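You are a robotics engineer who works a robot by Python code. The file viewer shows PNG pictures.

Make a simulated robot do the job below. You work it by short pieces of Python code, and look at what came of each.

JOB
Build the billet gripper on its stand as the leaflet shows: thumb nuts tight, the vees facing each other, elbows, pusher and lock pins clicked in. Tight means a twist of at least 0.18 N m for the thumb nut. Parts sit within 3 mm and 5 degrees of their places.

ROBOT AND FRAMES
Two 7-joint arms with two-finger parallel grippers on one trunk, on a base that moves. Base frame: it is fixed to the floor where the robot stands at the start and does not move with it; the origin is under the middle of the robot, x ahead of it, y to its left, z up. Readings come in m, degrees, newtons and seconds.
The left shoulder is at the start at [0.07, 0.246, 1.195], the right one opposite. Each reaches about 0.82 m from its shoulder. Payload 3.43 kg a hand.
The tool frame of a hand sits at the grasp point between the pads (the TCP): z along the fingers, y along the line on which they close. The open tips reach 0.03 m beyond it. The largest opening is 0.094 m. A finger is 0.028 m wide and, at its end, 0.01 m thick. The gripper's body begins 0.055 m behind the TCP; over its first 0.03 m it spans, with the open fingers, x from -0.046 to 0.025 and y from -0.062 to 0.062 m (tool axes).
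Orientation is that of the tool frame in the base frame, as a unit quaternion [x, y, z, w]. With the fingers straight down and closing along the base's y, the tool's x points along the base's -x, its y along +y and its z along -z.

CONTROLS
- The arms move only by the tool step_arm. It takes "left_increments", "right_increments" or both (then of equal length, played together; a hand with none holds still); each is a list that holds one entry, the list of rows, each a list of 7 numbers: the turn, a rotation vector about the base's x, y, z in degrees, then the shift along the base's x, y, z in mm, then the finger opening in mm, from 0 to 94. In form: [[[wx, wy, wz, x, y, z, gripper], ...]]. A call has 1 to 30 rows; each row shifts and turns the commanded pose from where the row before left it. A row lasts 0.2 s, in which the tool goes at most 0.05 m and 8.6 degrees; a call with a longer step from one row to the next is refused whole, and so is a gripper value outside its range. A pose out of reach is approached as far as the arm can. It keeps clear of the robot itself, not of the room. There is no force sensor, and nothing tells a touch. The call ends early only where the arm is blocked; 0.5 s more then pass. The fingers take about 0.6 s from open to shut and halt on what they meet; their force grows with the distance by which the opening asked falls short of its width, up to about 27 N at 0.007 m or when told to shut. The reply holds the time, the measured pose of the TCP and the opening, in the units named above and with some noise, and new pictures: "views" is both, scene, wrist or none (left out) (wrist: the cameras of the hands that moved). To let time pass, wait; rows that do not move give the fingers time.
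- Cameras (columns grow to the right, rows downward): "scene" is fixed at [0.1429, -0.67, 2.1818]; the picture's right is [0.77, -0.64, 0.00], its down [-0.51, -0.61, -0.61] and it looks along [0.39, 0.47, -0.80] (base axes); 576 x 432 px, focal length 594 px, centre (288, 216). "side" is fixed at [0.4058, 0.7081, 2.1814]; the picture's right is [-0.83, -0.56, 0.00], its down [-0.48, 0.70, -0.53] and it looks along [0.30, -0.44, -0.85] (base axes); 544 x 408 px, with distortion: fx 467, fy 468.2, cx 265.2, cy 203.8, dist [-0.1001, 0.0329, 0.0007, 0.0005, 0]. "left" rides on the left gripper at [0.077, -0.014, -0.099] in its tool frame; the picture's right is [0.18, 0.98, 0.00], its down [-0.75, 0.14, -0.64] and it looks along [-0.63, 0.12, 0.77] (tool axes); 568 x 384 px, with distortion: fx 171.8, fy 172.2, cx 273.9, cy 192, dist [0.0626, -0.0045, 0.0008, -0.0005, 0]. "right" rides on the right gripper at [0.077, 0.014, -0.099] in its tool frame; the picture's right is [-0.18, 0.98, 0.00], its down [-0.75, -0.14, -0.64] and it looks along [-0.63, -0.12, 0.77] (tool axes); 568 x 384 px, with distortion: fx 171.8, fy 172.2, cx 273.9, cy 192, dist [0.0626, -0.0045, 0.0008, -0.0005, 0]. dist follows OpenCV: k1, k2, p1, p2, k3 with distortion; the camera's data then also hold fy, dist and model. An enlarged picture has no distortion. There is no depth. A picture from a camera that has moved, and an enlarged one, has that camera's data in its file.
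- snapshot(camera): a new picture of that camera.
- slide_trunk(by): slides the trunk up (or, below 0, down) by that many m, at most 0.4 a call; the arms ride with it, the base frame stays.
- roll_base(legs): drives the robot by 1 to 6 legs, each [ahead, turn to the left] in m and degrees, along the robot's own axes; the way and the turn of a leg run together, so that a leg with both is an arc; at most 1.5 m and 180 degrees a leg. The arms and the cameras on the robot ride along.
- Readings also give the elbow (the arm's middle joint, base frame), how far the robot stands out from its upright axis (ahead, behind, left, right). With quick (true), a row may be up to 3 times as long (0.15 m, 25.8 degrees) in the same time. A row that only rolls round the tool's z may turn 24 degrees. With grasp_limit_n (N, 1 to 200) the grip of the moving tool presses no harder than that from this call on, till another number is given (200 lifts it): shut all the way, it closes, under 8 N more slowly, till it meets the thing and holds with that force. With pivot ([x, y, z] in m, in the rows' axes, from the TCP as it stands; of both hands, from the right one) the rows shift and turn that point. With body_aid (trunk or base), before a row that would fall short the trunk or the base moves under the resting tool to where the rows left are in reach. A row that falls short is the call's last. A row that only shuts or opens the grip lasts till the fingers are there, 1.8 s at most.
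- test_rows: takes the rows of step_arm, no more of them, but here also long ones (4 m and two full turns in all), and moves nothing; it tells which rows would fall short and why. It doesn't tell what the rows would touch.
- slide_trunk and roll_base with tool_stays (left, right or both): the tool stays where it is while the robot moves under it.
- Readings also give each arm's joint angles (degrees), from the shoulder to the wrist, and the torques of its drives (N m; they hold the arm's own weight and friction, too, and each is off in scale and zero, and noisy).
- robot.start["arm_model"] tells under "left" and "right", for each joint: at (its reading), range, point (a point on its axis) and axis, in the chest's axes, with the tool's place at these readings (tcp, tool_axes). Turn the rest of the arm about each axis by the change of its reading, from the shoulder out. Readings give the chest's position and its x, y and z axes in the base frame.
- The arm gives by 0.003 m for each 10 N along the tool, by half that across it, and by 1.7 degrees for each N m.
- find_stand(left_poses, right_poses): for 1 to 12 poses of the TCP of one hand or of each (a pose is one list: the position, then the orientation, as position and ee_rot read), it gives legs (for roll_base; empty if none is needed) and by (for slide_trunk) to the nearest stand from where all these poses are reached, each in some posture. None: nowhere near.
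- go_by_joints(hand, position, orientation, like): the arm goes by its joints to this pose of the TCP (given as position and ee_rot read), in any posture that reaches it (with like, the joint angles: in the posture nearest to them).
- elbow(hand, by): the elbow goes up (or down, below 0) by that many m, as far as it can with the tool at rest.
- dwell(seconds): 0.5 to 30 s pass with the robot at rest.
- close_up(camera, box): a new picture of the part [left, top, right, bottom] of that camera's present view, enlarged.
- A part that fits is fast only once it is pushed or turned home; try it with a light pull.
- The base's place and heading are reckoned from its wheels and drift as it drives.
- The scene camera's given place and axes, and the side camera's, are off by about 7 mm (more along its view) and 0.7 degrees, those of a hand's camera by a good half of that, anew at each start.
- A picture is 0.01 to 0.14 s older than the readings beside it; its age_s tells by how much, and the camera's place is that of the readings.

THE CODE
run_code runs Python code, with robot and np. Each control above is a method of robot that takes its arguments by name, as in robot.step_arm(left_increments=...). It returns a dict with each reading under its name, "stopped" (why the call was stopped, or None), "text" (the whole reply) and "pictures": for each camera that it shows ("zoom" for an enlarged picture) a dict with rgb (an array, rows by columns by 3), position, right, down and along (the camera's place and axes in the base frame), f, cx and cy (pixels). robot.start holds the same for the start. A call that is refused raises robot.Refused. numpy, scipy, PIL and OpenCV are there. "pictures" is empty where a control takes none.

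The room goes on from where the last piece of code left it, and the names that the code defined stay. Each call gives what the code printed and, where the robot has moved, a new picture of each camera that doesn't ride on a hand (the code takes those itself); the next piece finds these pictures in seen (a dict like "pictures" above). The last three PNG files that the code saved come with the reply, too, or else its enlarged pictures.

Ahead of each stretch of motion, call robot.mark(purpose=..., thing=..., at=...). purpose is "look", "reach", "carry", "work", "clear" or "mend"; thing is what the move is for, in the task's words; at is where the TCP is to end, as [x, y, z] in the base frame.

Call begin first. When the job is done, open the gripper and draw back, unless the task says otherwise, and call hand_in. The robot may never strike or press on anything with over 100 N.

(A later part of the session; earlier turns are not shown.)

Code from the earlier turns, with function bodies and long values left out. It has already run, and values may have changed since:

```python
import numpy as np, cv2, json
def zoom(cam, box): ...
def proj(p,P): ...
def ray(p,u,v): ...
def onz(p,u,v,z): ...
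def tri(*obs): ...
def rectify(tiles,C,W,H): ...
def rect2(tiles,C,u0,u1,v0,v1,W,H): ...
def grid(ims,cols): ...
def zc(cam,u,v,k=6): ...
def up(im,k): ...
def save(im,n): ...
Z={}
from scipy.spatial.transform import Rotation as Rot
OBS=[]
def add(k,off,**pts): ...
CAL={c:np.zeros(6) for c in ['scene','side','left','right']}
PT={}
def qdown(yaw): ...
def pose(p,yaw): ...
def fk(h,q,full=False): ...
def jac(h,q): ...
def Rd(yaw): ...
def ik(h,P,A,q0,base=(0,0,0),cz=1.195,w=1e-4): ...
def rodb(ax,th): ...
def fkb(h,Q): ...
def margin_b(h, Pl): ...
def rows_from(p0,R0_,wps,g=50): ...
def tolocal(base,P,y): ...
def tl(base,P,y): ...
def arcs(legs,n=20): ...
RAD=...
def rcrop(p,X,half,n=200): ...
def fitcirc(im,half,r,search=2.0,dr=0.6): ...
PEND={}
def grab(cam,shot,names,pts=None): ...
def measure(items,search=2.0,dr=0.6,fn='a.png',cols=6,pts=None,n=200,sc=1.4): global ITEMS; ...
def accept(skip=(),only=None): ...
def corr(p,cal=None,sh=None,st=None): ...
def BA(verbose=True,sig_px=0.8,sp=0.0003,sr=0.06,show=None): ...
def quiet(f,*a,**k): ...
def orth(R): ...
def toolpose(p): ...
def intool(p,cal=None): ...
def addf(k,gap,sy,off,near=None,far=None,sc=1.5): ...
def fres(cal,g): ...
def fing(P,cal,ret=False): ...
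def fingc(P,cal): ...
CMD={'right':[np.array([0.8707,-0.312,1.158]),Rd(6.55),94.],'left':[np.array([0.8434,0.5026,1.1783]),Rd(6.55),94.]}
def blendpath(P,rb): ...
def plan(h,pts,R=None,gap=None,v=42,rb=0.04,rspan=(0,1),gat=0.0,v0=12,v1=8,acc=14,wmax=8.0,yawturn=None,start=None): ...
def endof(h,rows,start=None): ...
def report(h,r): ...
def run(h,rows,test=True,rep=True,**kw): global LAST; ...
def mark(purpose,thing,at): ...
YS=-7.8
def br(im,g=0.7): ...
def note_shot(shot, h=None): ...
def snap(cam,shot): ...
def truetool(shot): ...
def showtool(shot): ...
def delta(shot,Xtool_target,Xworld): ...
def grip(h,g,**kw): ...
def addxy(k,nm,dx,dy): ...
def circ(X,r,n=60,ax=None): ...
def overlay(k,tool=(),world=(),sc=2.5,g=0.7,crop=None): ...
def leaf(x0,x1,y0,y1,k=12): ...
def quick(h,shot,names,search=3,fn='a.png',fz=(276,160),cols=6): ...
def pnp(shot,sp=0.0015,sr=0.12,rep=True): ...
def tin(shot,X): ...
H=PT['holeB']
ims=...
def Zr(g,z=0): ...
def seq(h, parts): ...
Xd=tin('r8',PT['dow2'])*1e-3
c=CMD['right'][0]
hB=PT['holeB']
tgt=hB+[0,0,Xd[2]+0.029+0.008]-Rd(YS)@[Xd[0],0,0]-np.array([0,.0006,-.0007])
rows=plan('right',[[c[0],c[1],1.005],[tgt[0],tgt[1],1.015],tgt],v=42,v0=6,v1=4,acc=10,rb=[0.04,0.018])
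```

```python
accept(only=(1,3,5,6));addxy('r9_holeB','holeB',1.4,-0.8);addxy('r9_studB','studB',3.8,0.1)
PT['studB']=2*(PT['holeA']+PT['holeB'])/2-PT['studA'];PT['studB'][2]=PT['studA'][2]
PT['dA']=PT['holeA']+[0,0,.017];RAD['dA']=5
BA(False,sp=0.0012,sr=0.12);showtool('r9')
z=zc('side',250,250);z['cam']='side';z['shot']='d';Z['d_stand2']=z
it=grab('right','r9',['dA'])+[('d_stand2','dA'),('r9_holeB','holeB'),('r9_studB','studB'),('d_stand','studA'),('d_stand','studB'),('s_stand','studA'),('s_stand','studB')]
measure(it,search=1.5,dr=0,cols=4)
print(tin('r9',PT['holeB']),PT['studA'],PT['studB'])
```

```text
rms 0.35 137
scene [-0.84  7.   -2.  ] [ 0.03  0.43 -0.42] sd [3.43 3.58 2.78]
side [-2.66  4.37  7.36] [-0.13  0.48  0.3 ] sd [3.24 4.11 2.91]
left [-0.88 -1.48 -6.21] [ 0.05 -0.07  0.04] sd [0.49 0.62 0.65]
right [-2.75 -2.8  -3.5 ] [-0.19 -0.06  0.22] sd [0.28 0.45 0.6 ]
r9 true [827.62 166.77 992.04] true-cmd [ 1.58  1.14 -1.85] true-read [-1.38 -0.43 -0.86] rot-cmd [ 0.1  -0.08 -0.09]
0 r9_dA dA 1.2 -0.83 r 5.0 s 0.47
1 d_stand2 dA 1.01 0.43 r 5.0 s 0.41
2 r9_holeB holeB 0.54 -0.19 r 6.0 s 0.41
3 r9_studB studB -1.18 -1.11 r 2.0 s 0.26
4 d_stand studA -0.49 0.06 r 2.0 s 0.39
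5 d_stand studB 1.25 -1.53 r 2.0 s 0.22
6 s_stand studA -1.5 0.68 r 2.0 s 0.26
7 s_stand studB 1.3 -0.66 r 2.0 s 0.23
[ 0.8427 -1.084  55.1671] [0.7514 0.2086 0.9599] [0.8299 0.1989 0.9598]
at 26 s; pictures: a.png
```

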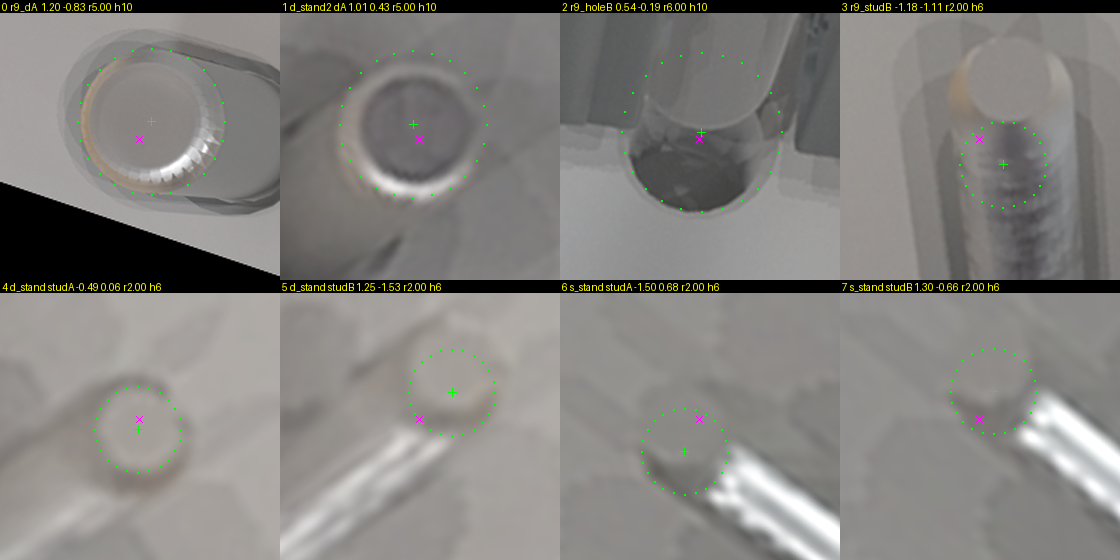

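```python
accept(only=(0,))
addxy('d_stand','studA',-0.6,0.1);addxy('d_stand','studB',2.0,-1.4);addxy('s_stand','studA',-0.3,0.6);addxy('s_stand','studB',2.5,-0.6);addxy('d_stand2','dA',0.9,0.3)
BA(sp=0.0012,sr=0.12,show=('hole','stud','bolt','dA'))
print((PT['holeA']+PT['holeB'])/2,(PT['studA']+PT['studB'])/2,(PT['boltLN']+PT['boltRF'])/2,(PT['boltLF']+PT['boltRN'])/2)
print(tin('r9',PT['holeB']),tin('r8',PT['dow2']));print(fing(PT,CAL,True))
def resid(shot):
    for k,n,u,v in OBS:
        if Z[k]['shot']==shot and n in PT:
            q=corr(Z[k]);print('  ',n,np.round((onz(q,u,v,PT[n][2])-PT[n])[:2]*1e3,2))
resid('r9')
```

```text
rms 0.35 144
scene [-0.47  6.23 -2.22] [ 0.04  0.4  -0.38] sd [3.35 3.46 2.73]
side [-3.42  1.68  6.21] [-0.21  0.53  0.28] sd [3.03 3.78 2.83]
left [-0.77 -1.15 -7.45] [ 0.04 -0.11  0.04] sd [0.5  0.62 0.8 ]
right [-2.86 -2.34 -5.01] [-0.18 -0.04  0.23] sd [0.27 0.47 0.84]
boltLF [842.7 265.  895.4] [0.9 0.7 1. ]
boltLN [757.2 276.7 895.4] [0.7 0.6 1. ]
boltRF [824.  130.  895.4] [0.7 0.6 1. ]
boltRN [738.7 141.7 895.4] [0.7 0.5 1. ]
dA [756.  240.4 956.2] [0.7 0.6 1.2]
holeA [755.4 240.5 938.9] [0.7 0.5 1. ]
holeB [826.  166.1 938.9] [0.7 0.5 1. ]
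studA [750.5 208.8 962.5] [0.7 0.5 1. ]
studB [831.5 197.7 962.5] [0.7 0.5 1. ]
l0 [ 0.06 -0.13 -0.23] [-0.03 -0.02  0.03]
l1 [-0.8   0.07 -0.2 ] [ 0.01  0.06 -0.03]
r0 [-0.07  0.06  0.25] [ 0.02 -0.01 -0.03]
r1 [ 0.83  0.05 -0.25] [-0.01 -0.03  0.05]
r2 [-0.16 -0.58  0.45] [-0.06 -0.01 -0.  ]
r4 [ 0.2   0.14 -0.94] [0.08 0.01 0.02]
r5 [1.38 0.55 1.01] [-0.04 -0.02  0.02]
r6 [-1.37 -0.14  1.1 ] [0.05 0.04 0.01]
r7 [ 0.37 -0.22  0.1 ] [ 0.04  0.01 -0.09]
r8 [ 0.4  -0.14  0.04] [ 0.   -0.01 -0.03]
r9 [-0.87  0.36 -1.31] [-0.   -0.07 -0.06]
st 0 [-0.34 -4.97  0.01] [-0.03 -0.02 -0.3 ]
[0.7907 0.2033 0.9389] [0.791  0.2033 0.9625] [0.7906 0.2033 0.8954] [0.7907 0.2034 0.8954]
[ 1.3696 -1.1029 53.8462] [ 0.0904  0.5906 17.6   ]
(array([0.0138, 0.0007, 0.03  ]), array([-0.303 ,  0.065 , -0.1542,  0.4882,  0.1806, -0.0502, -0.0254, -2.2716,  0.1667, -0.0164, -0.2358,  0.0946,  0.2001, -0.5107, -0.2083,  0.8824,  0.7453,
        0.2419,  0.0041,  0.8338, -0.5173,  0.1823,  0.2585,  0.2045,  0.1109]))
   boltRN [-0.22 -0.26]
   studA [0.18 0.16]
   scr1 [0.11 0.25]
   red1 [ 0.06 -0.01]
   holeB [-0.11 -0.09]
   studB [ 0.08 -0.01]
   dA [-0.05 -0.04]
at 26 s; pictures: none, as the robot has not moved
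```

```python
Xd=tin('r8',PT['dow2'])*1e-3
d=delta('r9',[Xd[0],0,Xd[2]+0.029],PT['holeB']-[0,0,0.012+0.003]);print(d)
c=CMD['right'][0]
rows=plan('right',[c+[d[0],d[1],-0.004],c+d],v=6,v0=4,v1=2,acc=2,rb=0.002)
mark('carry','second dowel pin',c+d)
run('right',rows)
quick('right','r10',['dA','boltRN','studA','studB','scr1','red1'])
accept(skip=(1,3));pnp('r10');print(tin('r10',PT['holeB']))
save(overlay('r10_f',tool=[circ([Xd[0],0,Xd[2]],.005)],sc=2),'b.png')
```

```text
[-0.0014 -0.0009 -0.0223]
t=28.0 right cmd [824.6 164.7 971.6] meas-cmd [1.9 1.8 1.5] rot [ 0.22 -0.13  0.  ] gap 8.6 stopped None
   q [144.1, -2.4, 26.5, 111.5, -11.4, -42.7, 66.9] tau [11.92, 3.13, 0.79, -4.96, -0.04, -0.42, 0.07] chest z 1.1961
0 r10_dA dA -2.01 0.21 r 5.0 s 0.52
1 r10_boltRN boltRN -1.66 -0.55 r 6.7 s 0.59
2 r10_studA studA -1.31 -0.37 r 2.0 s 0.4
3 r10_studB studB -1.61 -0.23 r 2.0 s 0.39
4 r10_scr1 scr1 -1.39 0.43 r 4.6 s 1.01
5 r10_red1 red1 -0.89 0.25 r 7.5 s 0.62
res [-0.9  2.5  1.3 -2.3 -0.3  0.7 -0.1 -0.4] sd [0.32 0.37 0.41]
r10 true [826.42 165.49 971.87] true-cmd [1.79 0.77 0.23] true-read [-0.08 -1.01 -1.23] rot-cmd [ 0.16 -0.16 -0.04]
[ 0.5535  0.3982 32.9941]
at 28 s; pictures: scene, side, a.png, b.png
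```

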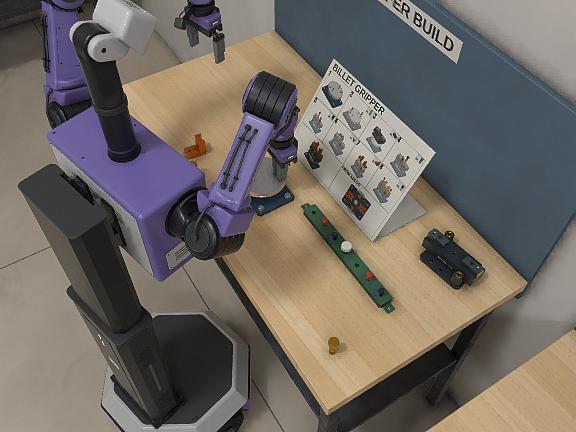

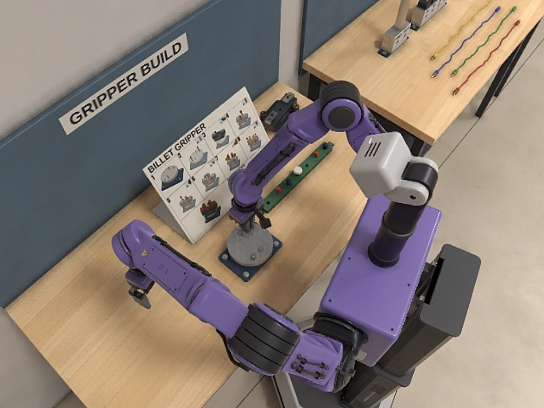

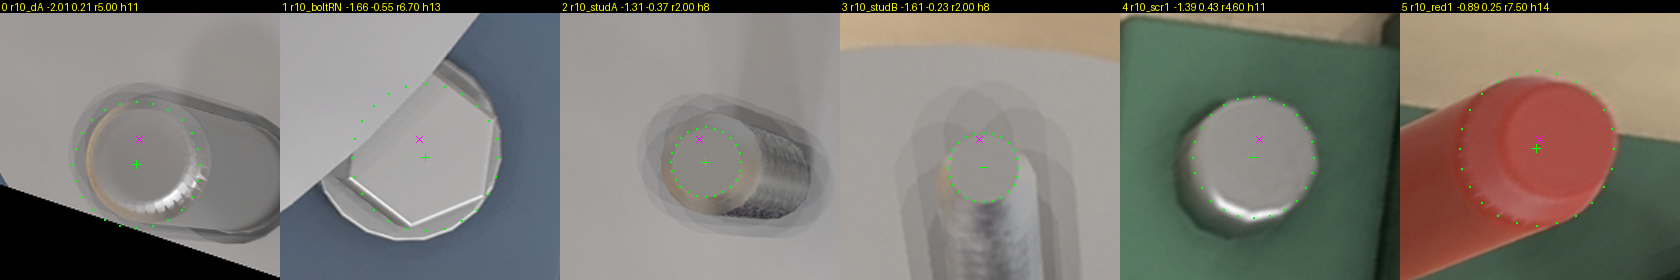

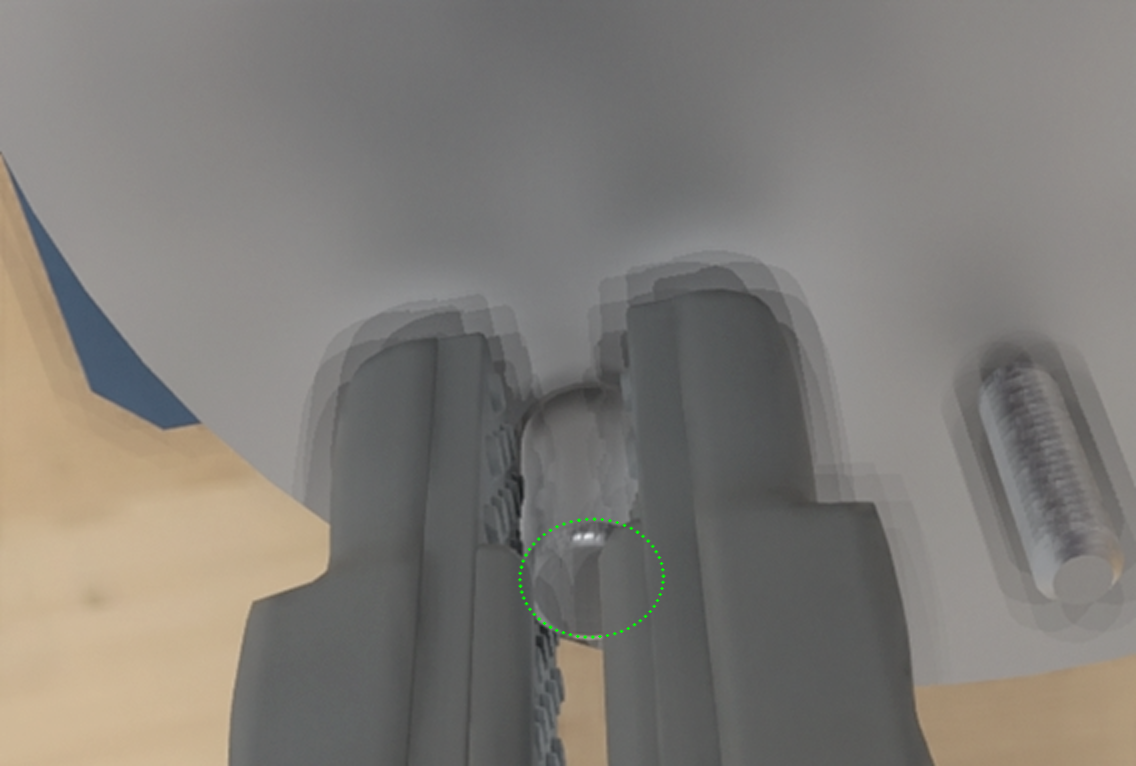

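```python
OBS[:]=[o for o in OBS if not(Z[o[0]]['shot']=='r10' and o[1]=='dA')]
for n in PT:
    if n.startswith('b_'):print(n,np.round(PT[n]*1e3,1))
def topview(keys,C,z,hx,hy,k=6,yaw=0,step=10,g=0.6):
    # plan view at height z; up = local +u, left = local +v
    Rz=Rot.from_euler('z',yaw,degrees=True).as_matrix()
    gu,gv=np.meshgrid(np.linspace(hx,-hx,int(2*hx*k)+1),np.linspace(hy,-hy,int(2*hy*k)+1),indexing='ij')
    P=np.stack([gu,gv,0*gu],-1)*1e-3@Rz.T+[C[0],C[1],z];out=np.zeros(gu.shape+(3,),np.uint8)
    for key in keys:
        p=Z[key];q=proj(corr(p),P).astype(np.float32);h,w=p['rgb'].shape[:2]
        m=(q[...,0]>1)&(q[...,0]<w-2)&(q[...,1]>1)&(q[...,1]<h-2)
        out[m]=cv2.remap(p['rgb'],q[...,0],q[...,1],cv2.INTER_CUBIC)[m]
    out=br(out,g).copy()
    for u in range(-int(hx)//step*step,int(hx)+1,step):
        for v in range(-int(hy)//step*step,int(hy)+1,step):
            cv2.circle(out,(int(round((hy-v)*k)),int(round((hx-u)*k))),2 if(u==0 or v==0) else 1,(255,0,255) if (u==0 or v==0) else (0,255,255),-1)
    return out
BC=(PT['b_hL']+PT['b_hR'])/2;yb=np.degrees(np.arctan2(-(PT['b_hL']-PT['b_hR'])[0],(PT['b_hL']-PT['b_hR'])[1]));print(BC,yb)
save(grid([topview([k],BC,0.9245,70,100,4,yb) for k in('r1_b_c','s_body','d_body')]+[topview(['r1_b_c'],BC,0.8905,70,100,4,yb)],2),'a.png')
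```

```text
b_c [1012.4 -307.1  923.1]
b_dow [ 971.9 -275.3  890.1]
b_hL [1012.2 -237.   937.1]
b_hR [1012.6 -377.2  937.1]
b_pL [1012.2 -254.6  945.2]
b_pR [1012.7 -358.7  945. ]
b_portF [1051.4 -259.   923. ]
b_portN [ 973.6 -355.3  923.2]
b_stud [ 971.2 -307.3  889.9]
[ 1.0124 -0.3071  0.9371] 0.18344816583372747
at 28 s; pictures: a.png
```

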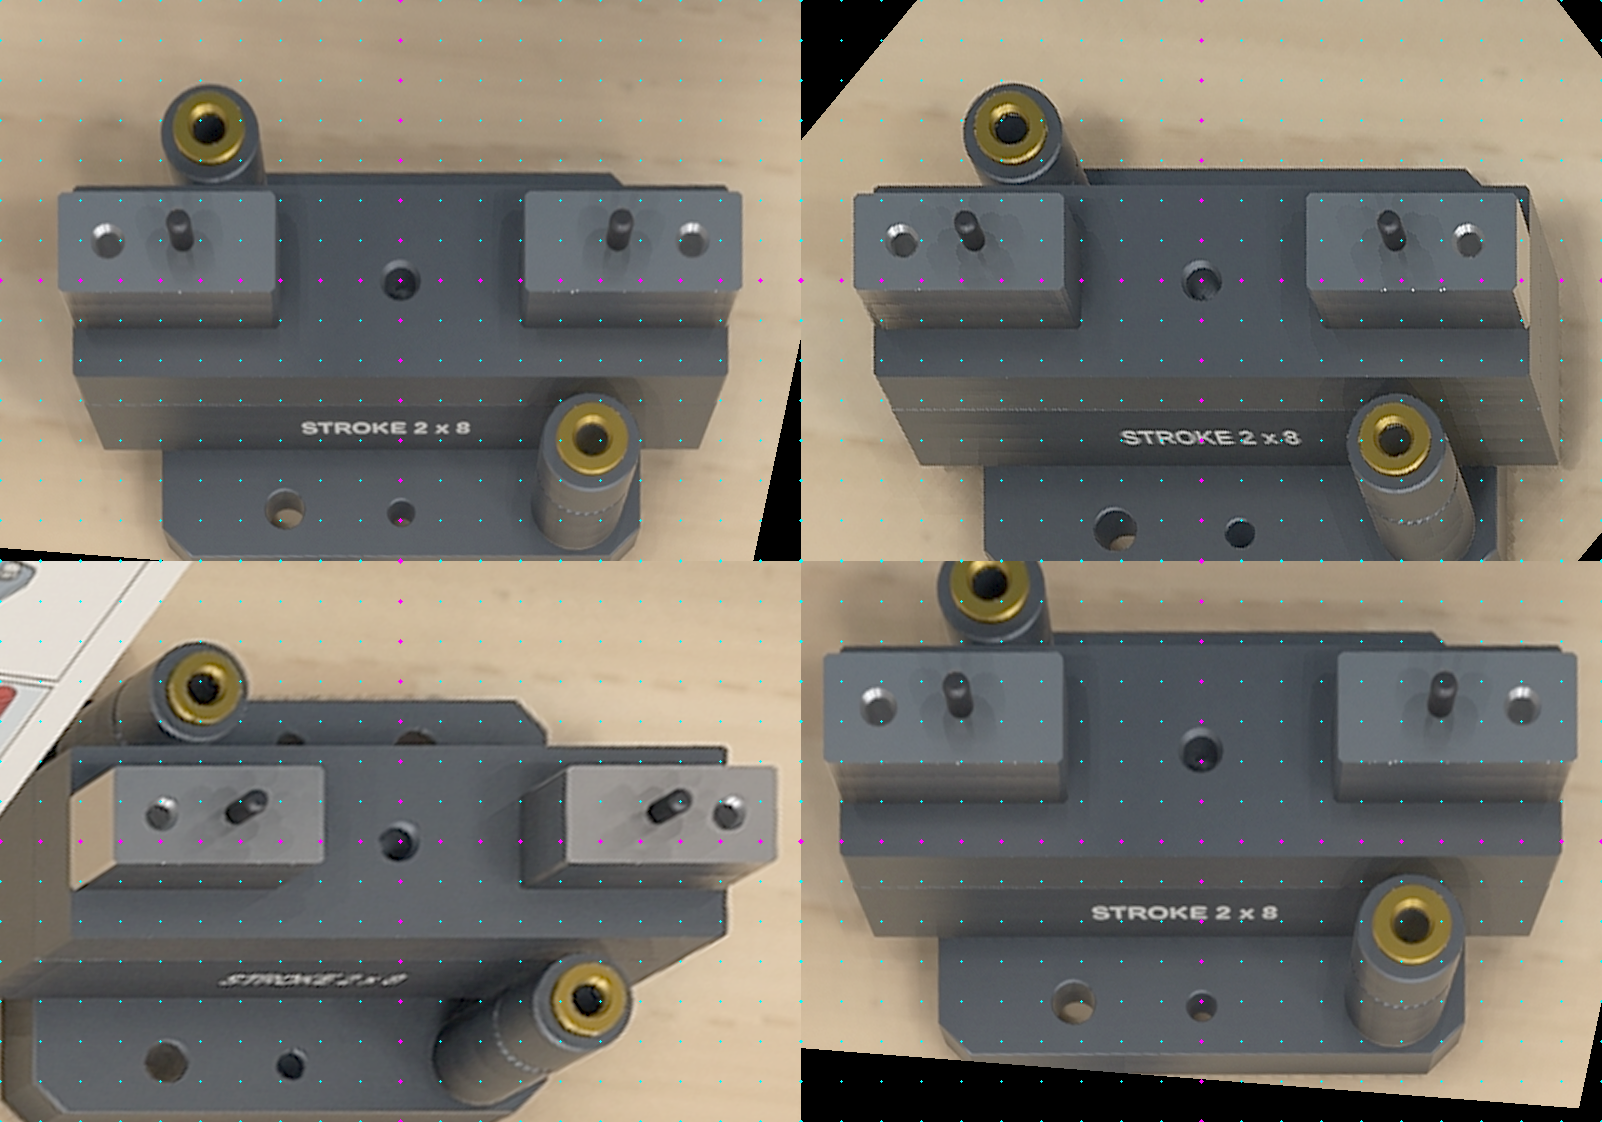

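```python
c=CMD['right'][0]
tgt=np.array([BC[0]-.001,BC[1]-.0005,0.9355])
st=[c+[0,0,.0025],CMD['right'][1],26]
rows=plan('right',[[c[0],c[1],1.025],[0.84,-0.12,1.025],[0.93,-0.295,1.015],[tgt[0],tgt[1],1.005],tgt],Rd(90+yb),66,v=44,v0=6,v1=4,acc=10,rb=[0.025,0.09,0.05,0.03],rspan=(0.06,0.82),gat=0.1,start=st)
print(len(rows),robot.test_rows(right_increments=[rows])['text'])
mark('clear','second dowel pin',c+[0,0,.04])
run('right',[Zr(0,2),Zr(26,0.5)],test=False,rep=False)
mark('reach','gripper body',tgt)
run('right',rows)
quick('right','r11',['b_c','b_hR','b_portN','b_portF','b_dow','b_stud','b_hL','elb2','red2'],fz=(276,190),cols=5)
save(up(br(Z['r11']['rgb']),2.5),'b.png')
```

```text
21 every row is in reach
t=33.5 right cmd [1011.4 -307.6  935.5] meas-cmd [ 0.9 -1.  -2. ] rot [ 0.08 -0.08 -0.1 ] gap 65.5 stopped None
   q [108.5, 48.2, 27.2, 46.7, -21.9, -79.1, -79.4] tau [18.1, -4.44, 4.66, -7.05, 0.11, 0.0, 0.04] chest z 1.1951
0 r11_b_c b_c -0.14 0.86 r 4.1 s 0.9
1 r11_b_hR b_hR -0.12 0.64 r 3.2 s 1.14
2 r11_b_portN b_portN -0.43 0.53 r 4.1 s 0.92
3 r11_b_portF b_portF 0.05 1.45 r 4.1 s 1.06
4 r11_b_dow b_dow -0.03 0.46 r 5.3 s 0.43
5 r11_b_stud b_stud 1.26 2.55 r 3.7 s 0.26
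6 r11_b_hL b_hL -0.28 2.98 r 3.2 s 0.07
7 r11_elb2 elb2 0.25 0.25 r 7.0 s 0.61
8 r11_red2 red2 0.21 -0.15 r 7.5 s 0.49
at 33 s; pictures: scene, side, a.png, b.png
```

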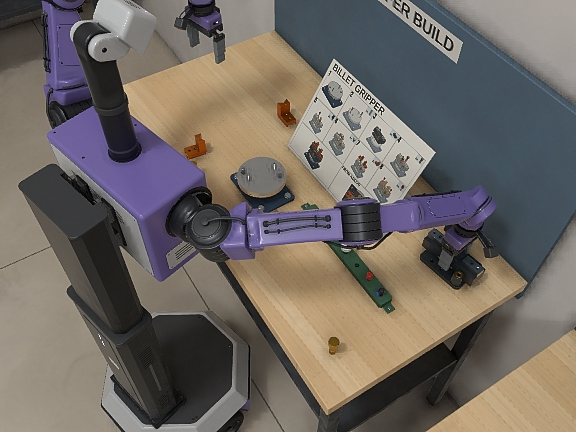

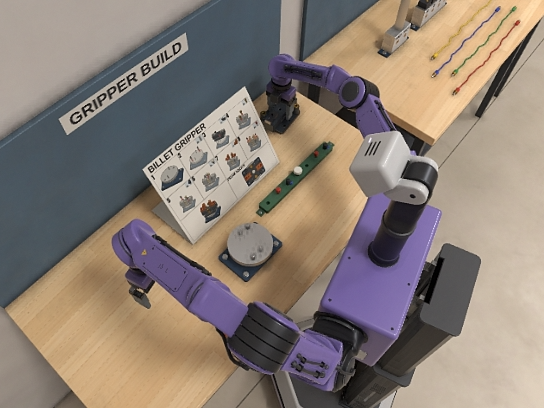

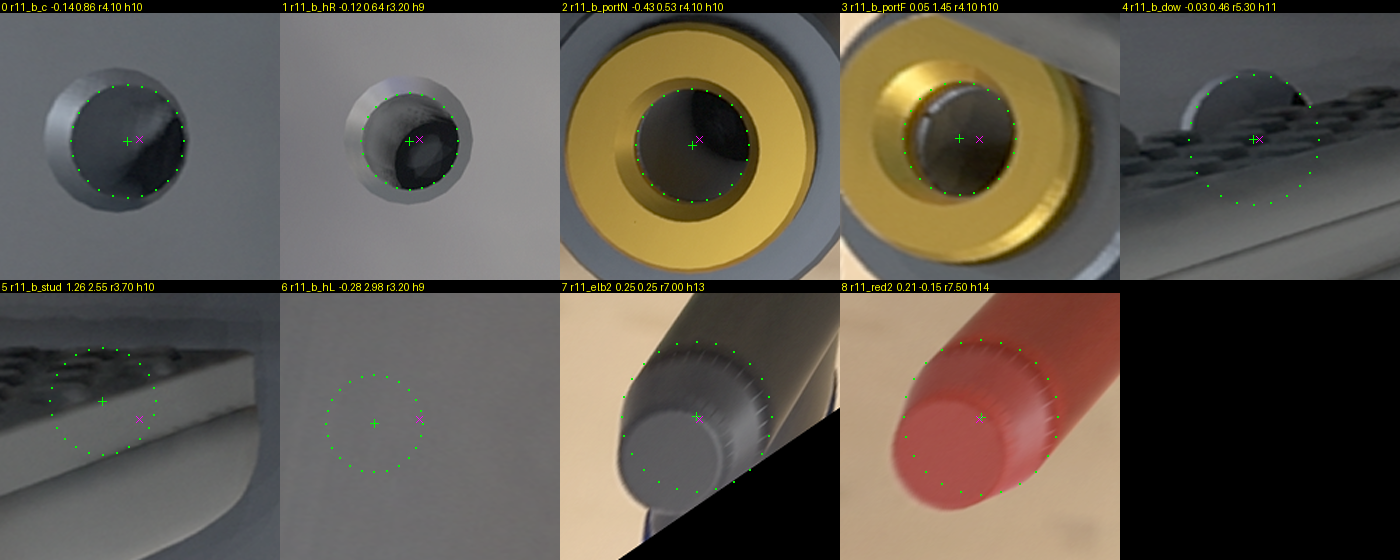

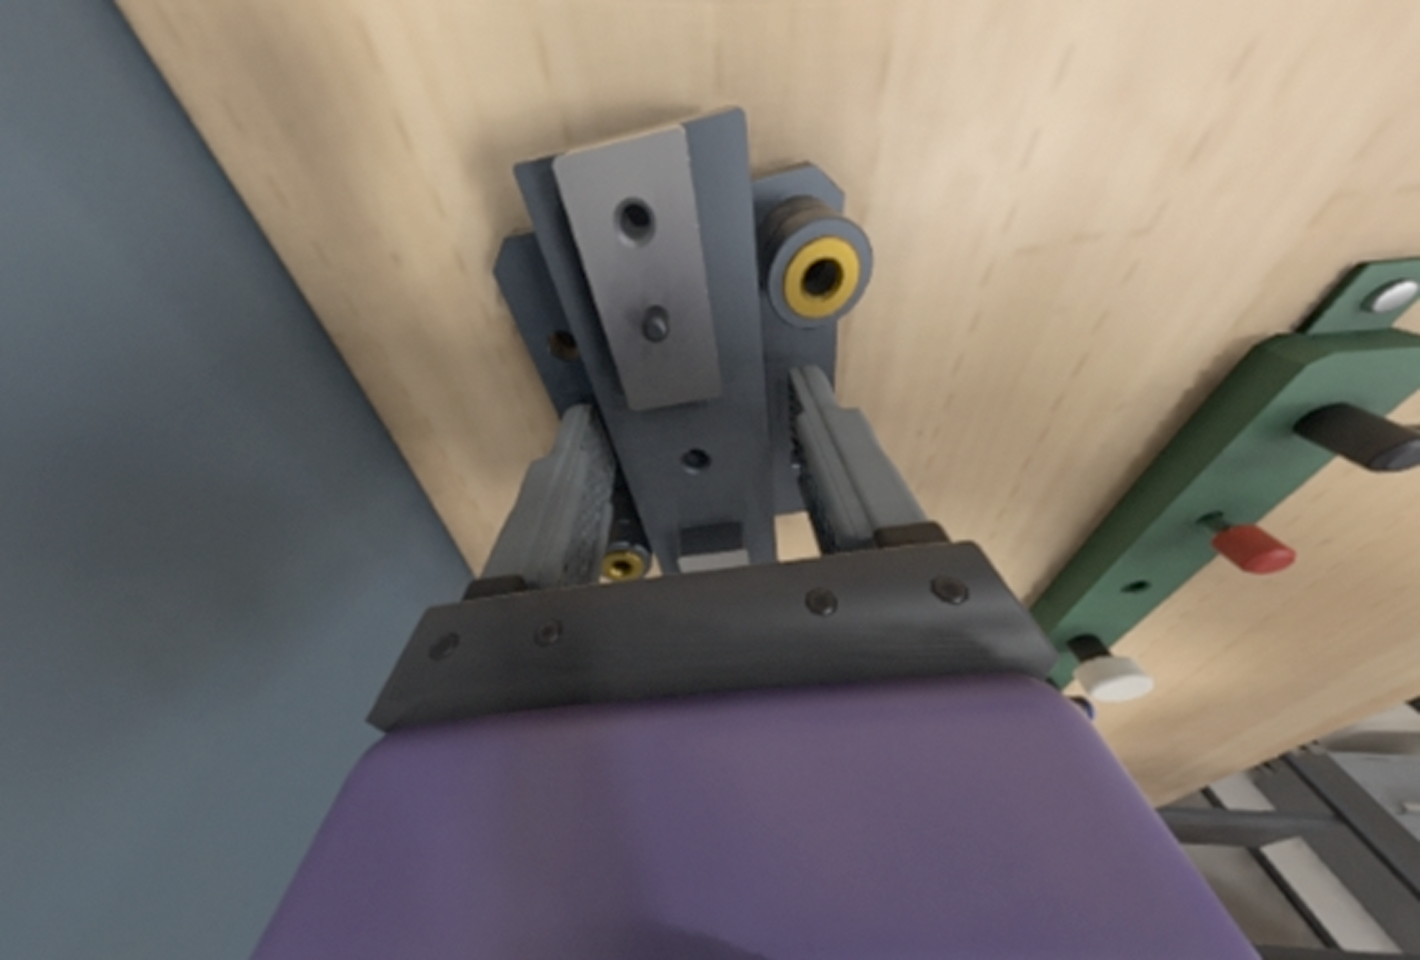

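```python
accept(only=(0,1,2,3))
PT['b_dow2']=2*BC-PT['b_dow'];PT['b_dow2'][2]=PT['b_dow'][2];RAD['b_dow2']=5.3;RAD['b_pR']=1.6
it=grab('right','r11',['b_dow2','b_pR','scr2'])+[('d_body','b_dow2')]
measure(it,search=2,dr=0.0,cols=4)
BA(sp=0.0012,sr=0.12,show=('b_',));showtool('r11')
for n in('b_c','b_hR','b_hL'):print(n,tin('r11',PT[n]))
```

```text
0 r11_b_dow2 b_dow2 0.19 0.36 r 5.3 s 0.62
1 r11_b_pR b_pR -0.11 0.75 r 1.6 s 0.52
2 r11_scr2 scr2 -0.05 0.22 r 4.6 s 0.7
3 d_body b_dow2 -0.71 0.38 r 5.3 s 0.24
rms 0.35 151
scene [-0.69  6.44 -1.91] [ 0.05  0.4  -0.41] sd [3.25 3.44 2.43]
side [-2.76  2.2   6.48] [-0.19  0.51  0.27] sd [2.91 3.64 2.68]
left [-0.75 -1.11 -7.5 ] [ 0.05 -0.11  0.04] sd [0.5  0.62 0.77]
right [-2.88 -2.35 -5.08] [-0.19 -0.03  0.23] sd [0.26 0.45 0.79]
b_c [1012.3 -306.9  923.2] [0.8 0.7 1. ]
b_dow [ 971.8 -275.1  890.3] [0.9 0.7 1.2]
b_hL [1012.  -236.9  937.3] [0.8 0.7 1.1]
b_hR [1012.5 -377.   937.3] [0.9 0.8 1.1]
b_pL [1012.  -254.4  945.4] [0.9 0.7 1.2]
b_pR [1012.5 -358.5  945.2] [1.  0.8 1.2]
b_portF [1051.2 -258.8  923.3] [0.8 0.7 1.1]
b_portN [ 973.4 -355.2  923.4] [0.8 0.7 1. ]
b_stud [ 971.  -307.1  890.1] [0.9 0.7 1.2]
l0 [ 0.09 -0.16 -0.25] [-0.03 -0.03  0.04]
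l1 [-0.89  0.07 -0.21] [ 0.01  0.06 -0.03]
r0 [-0.09  0.09  0.24] [ 0.02 -0.   -0.03]
r1 [ 0.75  0.16 -0.24] [-0.01 -0.04  0.06]
r10 [0.97 0.18 0.47] [ 0.01 -0.03 -0.09]
r11 [ 0.09 -0.16 -0.5 ] [-0.01  0.01 -0.01]
r2 [-0.29 -0.54  0.5 ] [-0.06 -0.01  0.01]
r4 [ 0.08  0.17 -0.87] [0.07 0.02 0.03]
r5 [1.22 0.47 0.97] [-0.04 -0.02  0.03]
r6 [-1.53 -0.24  1.06] [0.06 0.04 0.03]
r7 [ 0.21 -0.32  0.06] [ 0.04  0.01 -0.08]
r8 [ 0.33 -0.06  0.11] [-0.   -0.   -0.02]
r9 [-1.05  0.36 -1.31] [-0.01 -0.06 -0.04]
st 0 [-0.42 -4.91 -0.01] [-0.03 -0.02 -0.29]
r11 true [1011.86 -309.15  934.1 ] true-cmd [ 0.47 -1.51 -1.4 ] true-read [-0.44 -0.55  0.6 ] rot-cmd [-0.01 -0.09 -0.05]
b_c [-2.2483 -0.4117 10.8731]
b_hR [67.8098 -0.4604 -3.2219]
b_hL [-72.295   -0.2884  -3.2383]
at 33 s; pictures: a.png
```

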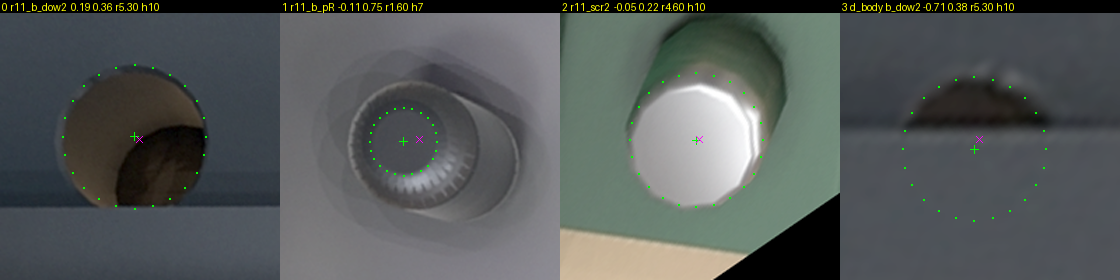

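```python
accept(only=(0,1))
c=CMD['right'][0]
run('right',[[0,0,0,0.3,2.2,0,66.]],test=False,rep=False)
grip('right',0)
def inhand(h,shot,feat,search=2,fn='a.png',cols=6):
    # feat: name -> guess in the tool frame (m); fits circles in planes of the tool frame, returns refined tool-frame places
    if shot not in Z:snap(h,shot)
    P,A=truetool(shot);pts={n:P+A@np.asarray(x) for n,x in feat.items()}
    it=grab(h,shot,list(feat),pts);quiet(measure,it,search=search,dr=0,pts=pts,fn=fn,cols=cols)
    return {n:A.T@(PEND[(k,n)][1]-P) for k,n in it}
BT={n:tin('r11',PT[n])*1e-3+[.0022,.0004,0] for n in('b_c','b_hR','b_portN','b_portF','b_dow2','b_pR')}
F0=inhand('right','r12',BT)
mark('carry','gripper body',[0.791,0.203,0.992])
run('right',[Zr(0,4),Zr(0,9),Zr(0,12)])
F1=inhand('right','r13',BT,fn='b.png')
for n in BT:print(n,np.round(BT[n]*1e3,2),np.round(F0[n]*1e3,2),np.round(F1[n]*1e3,2))
```

```text
t=35.0 right cmd [1011.7 -305.4  935.5] meas-cmd [ 1.2 -1.1 -0.5] rot [ 0.08 -0.08 -0.02] gap 47.9 stopped None
   q [108.5, 48.0, 27.1, 46.8, -21.8, -79.2, -79.2] tau [18.62, -3.92, 3.88, -6.13, -0.49, 0.52, 0.06] chest z 1.1951
t=37.1 right cmd [1011.7 -305.4  960.5] meas-cmd [ 0.5 -0.5  0.6] rot [ 0.16  0.   -0.02] gap 47.9 stopped None
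   q [113.5, 48.5, 25.7, 49.4, -22.1, -81.9, -76.9] tau [25.57, -6.26, 7.26, -9.49, -0.02, -0.07, 0.1] chest z 1.1955
b_c [-0.05 -0.01 10.87] [ 0.24  0.01 10.87] [ 0.21  0.01 10.87]
b_hR [70.01 -0.06 -3.22] [70.07  0.04 -3.22] [70.05  0.04 -3.22]
b_portN [48.11 38.98 10.64] [48.18 38.91 10.64] [48.15 38.91 10.64]
b_portF [-48.1  -39.01  10.83] [-49.51 -38.46  10.83] [-49.11 -38.25  10.84]
b_dow2 [ 32.14 -40.46  44.12] [ 32.4  -40.34  44.12] [ 32.43 -40.37  44.12]
b_pR [ 51.56  -0.17 -11.09] [ 51.69  -0.12 -11.09] [ 51.7   -0.09 -11.09]
at 37 s; pictures: scene, side, a.png, b.png
```

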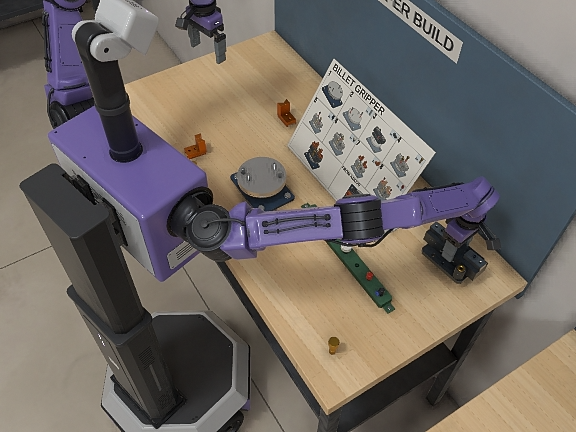

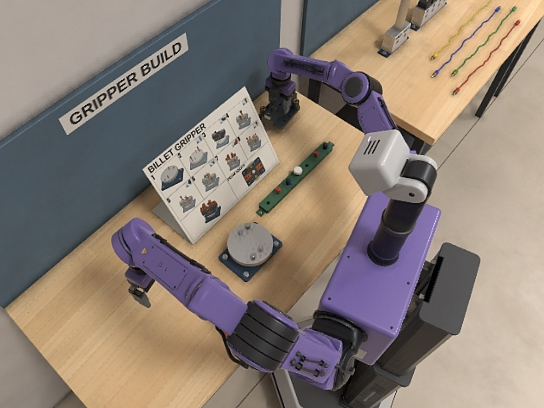

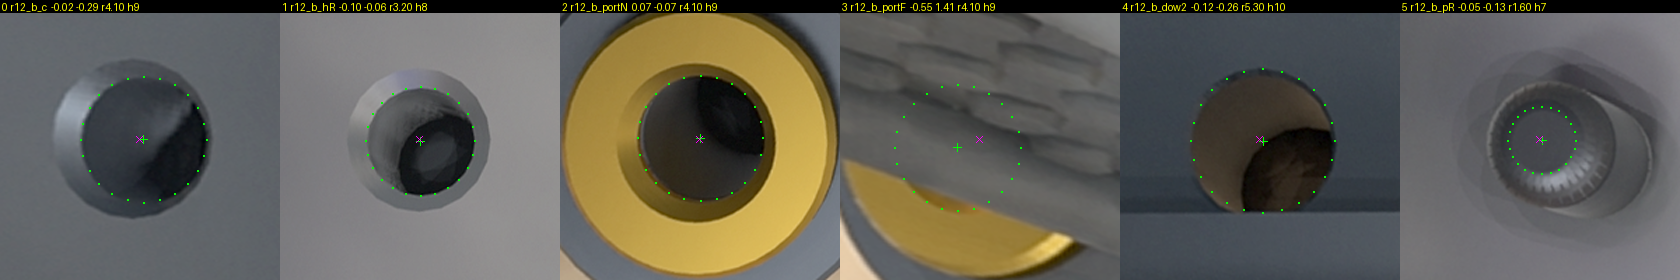

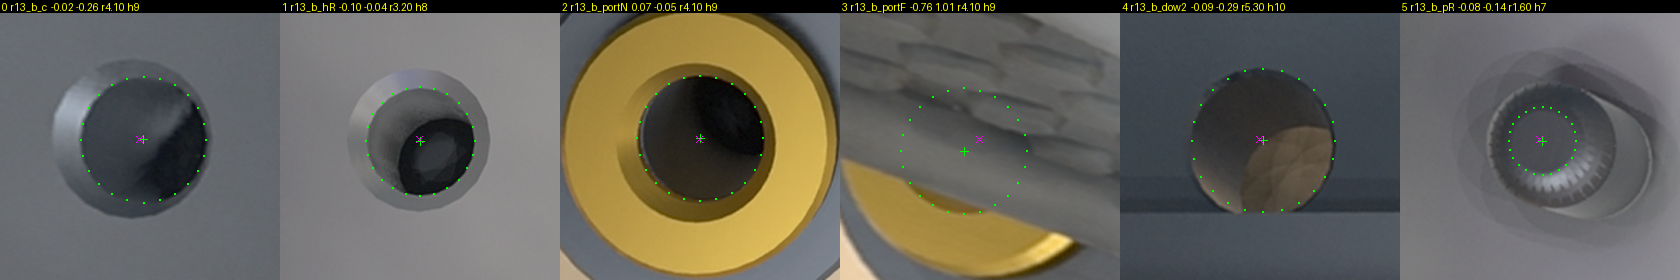

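```python
PT['dB']=PT['holeB']+[0,0,.017];RAD['dB']=5
for cam,sh,uv in(('side','d',(250,250)),('scene','s',(262,184))):
    z=zc(cam,*uv);z['cam']=cam;z['shot']=sh;Z[sh+'_stand3']=z
SC=(PT['holeA']+PT['holeB']+PT['studA']+PT['studB'])/4;SC[2]=PT['holeA'][2];YS=-7.85;print(SC)
c=CMD['right'][0]
tgt=np.array([SC[0]-.0005,SC[1]-.0005,1.0225])
rows=plan('right',[[c[0]-.005,c[1],1.005],[0.83,-0.275,1.015],[0.785,0.0,1.04],[tgt[0],tgt[1],1.04],tgt],Rd(90+YS),v=34,v0=8,v1=4,acc=7,rb=[0.03,0.1,0.08,0.018],rspan=(0.1,0.8))
print(len(rows))
run('right',rows)
quick('right','r14',['boltRN','boltRF','scr1','red1','elb1','nut1','dB','holeB'],fz=(228,138),cols=4)
save(up(br(Z['r14']['rgb']),2.5),'b.png')
```

```text
[0.7906 0.2033 0.939 ]
25
t=44.2 right cmd [ 790.1  202.8 1022.5] meas-cmd [ 2.   1.4 -0.8] rot [-0.08  0.09  0.31] gap 47.9 stopped None
   q [125.0, 22.1, 59.3, 113.4, -42.7, -76.5, 22.3] tau [19.58, 4.18, 11.52, -6.46, -0.04, -0.02, 0.06] chest z 1.1955
0 r14_boltRN boltRN -0.55 -1.29 r 6.7 s 0.67
1 r14_boltRF boltRF -3.06 1.9 r 6.7 s 0.14
2 r14_nut1 nut1 -0.98 -0.81 r 12.0 s 0.49
3 r14_dB dB 0.37 -0.93 r 5.0 s 0.19
4 r14_holeB holeB -0.43 -2.2 r 6.0 s 0.23
at 44 s; pictures: scene, side, a.png, b.png
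```

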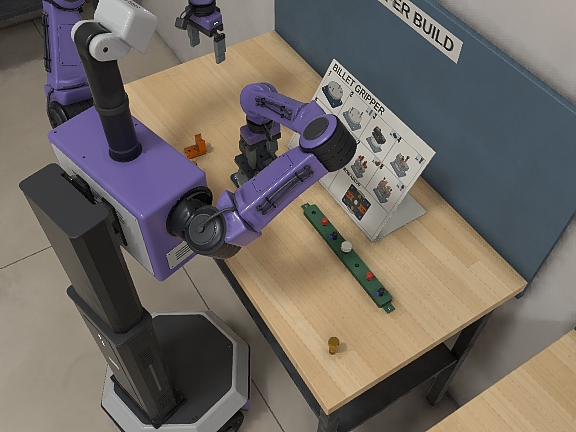

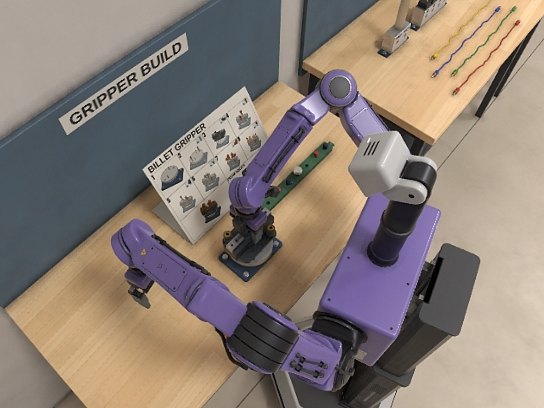

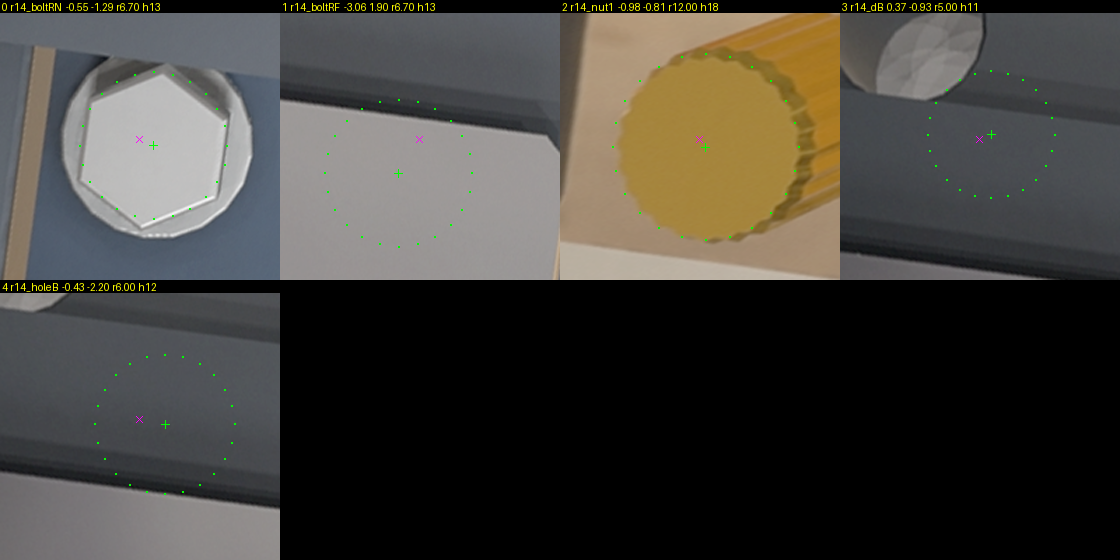

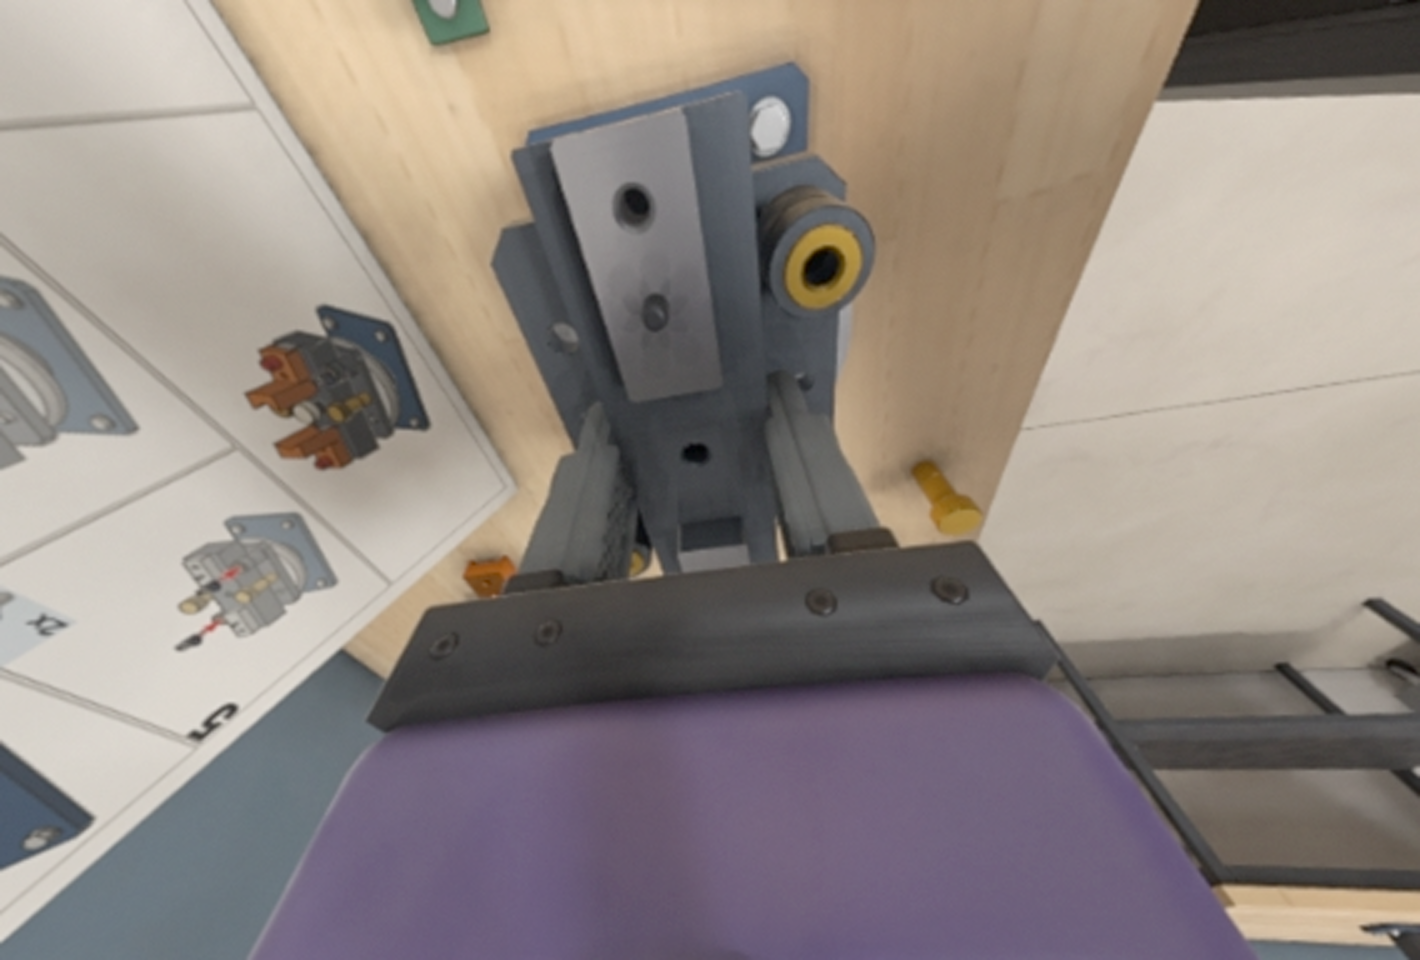

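```python
accept(only=(0,2))
BT.pop('b_portF')
F2=inhand('right','r14',BT,fn='b.png')
for n in BT:print(n,np.round(F1[n]*1e3,2),np.round(F2[n]*1e3,2))
u,v=proj(corr(Z['r14']),PT['scr1']);print(u,v)
z=zc('right',u,v);z['cam']='right';z['shot']='r14';Z['r14_scr1']=z
it=[('r14_scr1','scr1')]+grab('right','r14',['j2o'])+[('s_jaw1','nut1'),('d_jaw1','nut1'),('l0_nut','nut1'),('s_nut2','nut2'),('d_nut2','nut2'),('r0_nut','nut2')]
measure(it,search=2,dr=0,cols=4)
for cam,sh,uv in(('side','d',(250,242)),('scene','s',(260,165))):
    z=zc(cam,*uv);z['cam']=cam;z['shot']=sh;Z[sh+'_hov']=z
save(grid([up(br(Z[k]['rgb']),1.6) for k in('d_hov','s_hov')],2),'c.png')
```

```text
b_c [ 0.21  0.01 10.87] [ 0.2   0.02 10.87]
b_hR [70.05  0.04 -3.22] [70.04  0.02 -3.22]
b_portN [48.15 38.91 10.64] [48.15 38.93 10.64]
b_dow2 [ 32.43 -40.37  44.12] [ 32.16 -39.94  44.12]
b_pR [ 51.7   -0.09 -11.09] [ 51.68  -0.09 -11.09]
175.99677368647036 1.2145868048313275
0 r14_scr1 scr1 -0.98 -1.02 r 4.6 s 0.58
1 r14_j2o j2o -1.12 -1.93 r 4.0 s 0.39
2 s_jaw1 nut1 0.12 1.27 r 12.0 s 0.53
3 d_jaw1 nut1 0.29 0.04 r 12.0 s 0.7
4 l0_nut nut1 -0.31 0.68 r 12.0 s 0.53
5 s_nut2 nut2 0.12 0.04 r 12.0 s 0.6
6 d_nut2 nut2 -0.35 -0.39 r 12.0 s 0.56
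7 r0_nut nut2 -0.78 0.59 r 12.0 s 0.52
at 44 s; pictures: b.png, a.png, c.png
```

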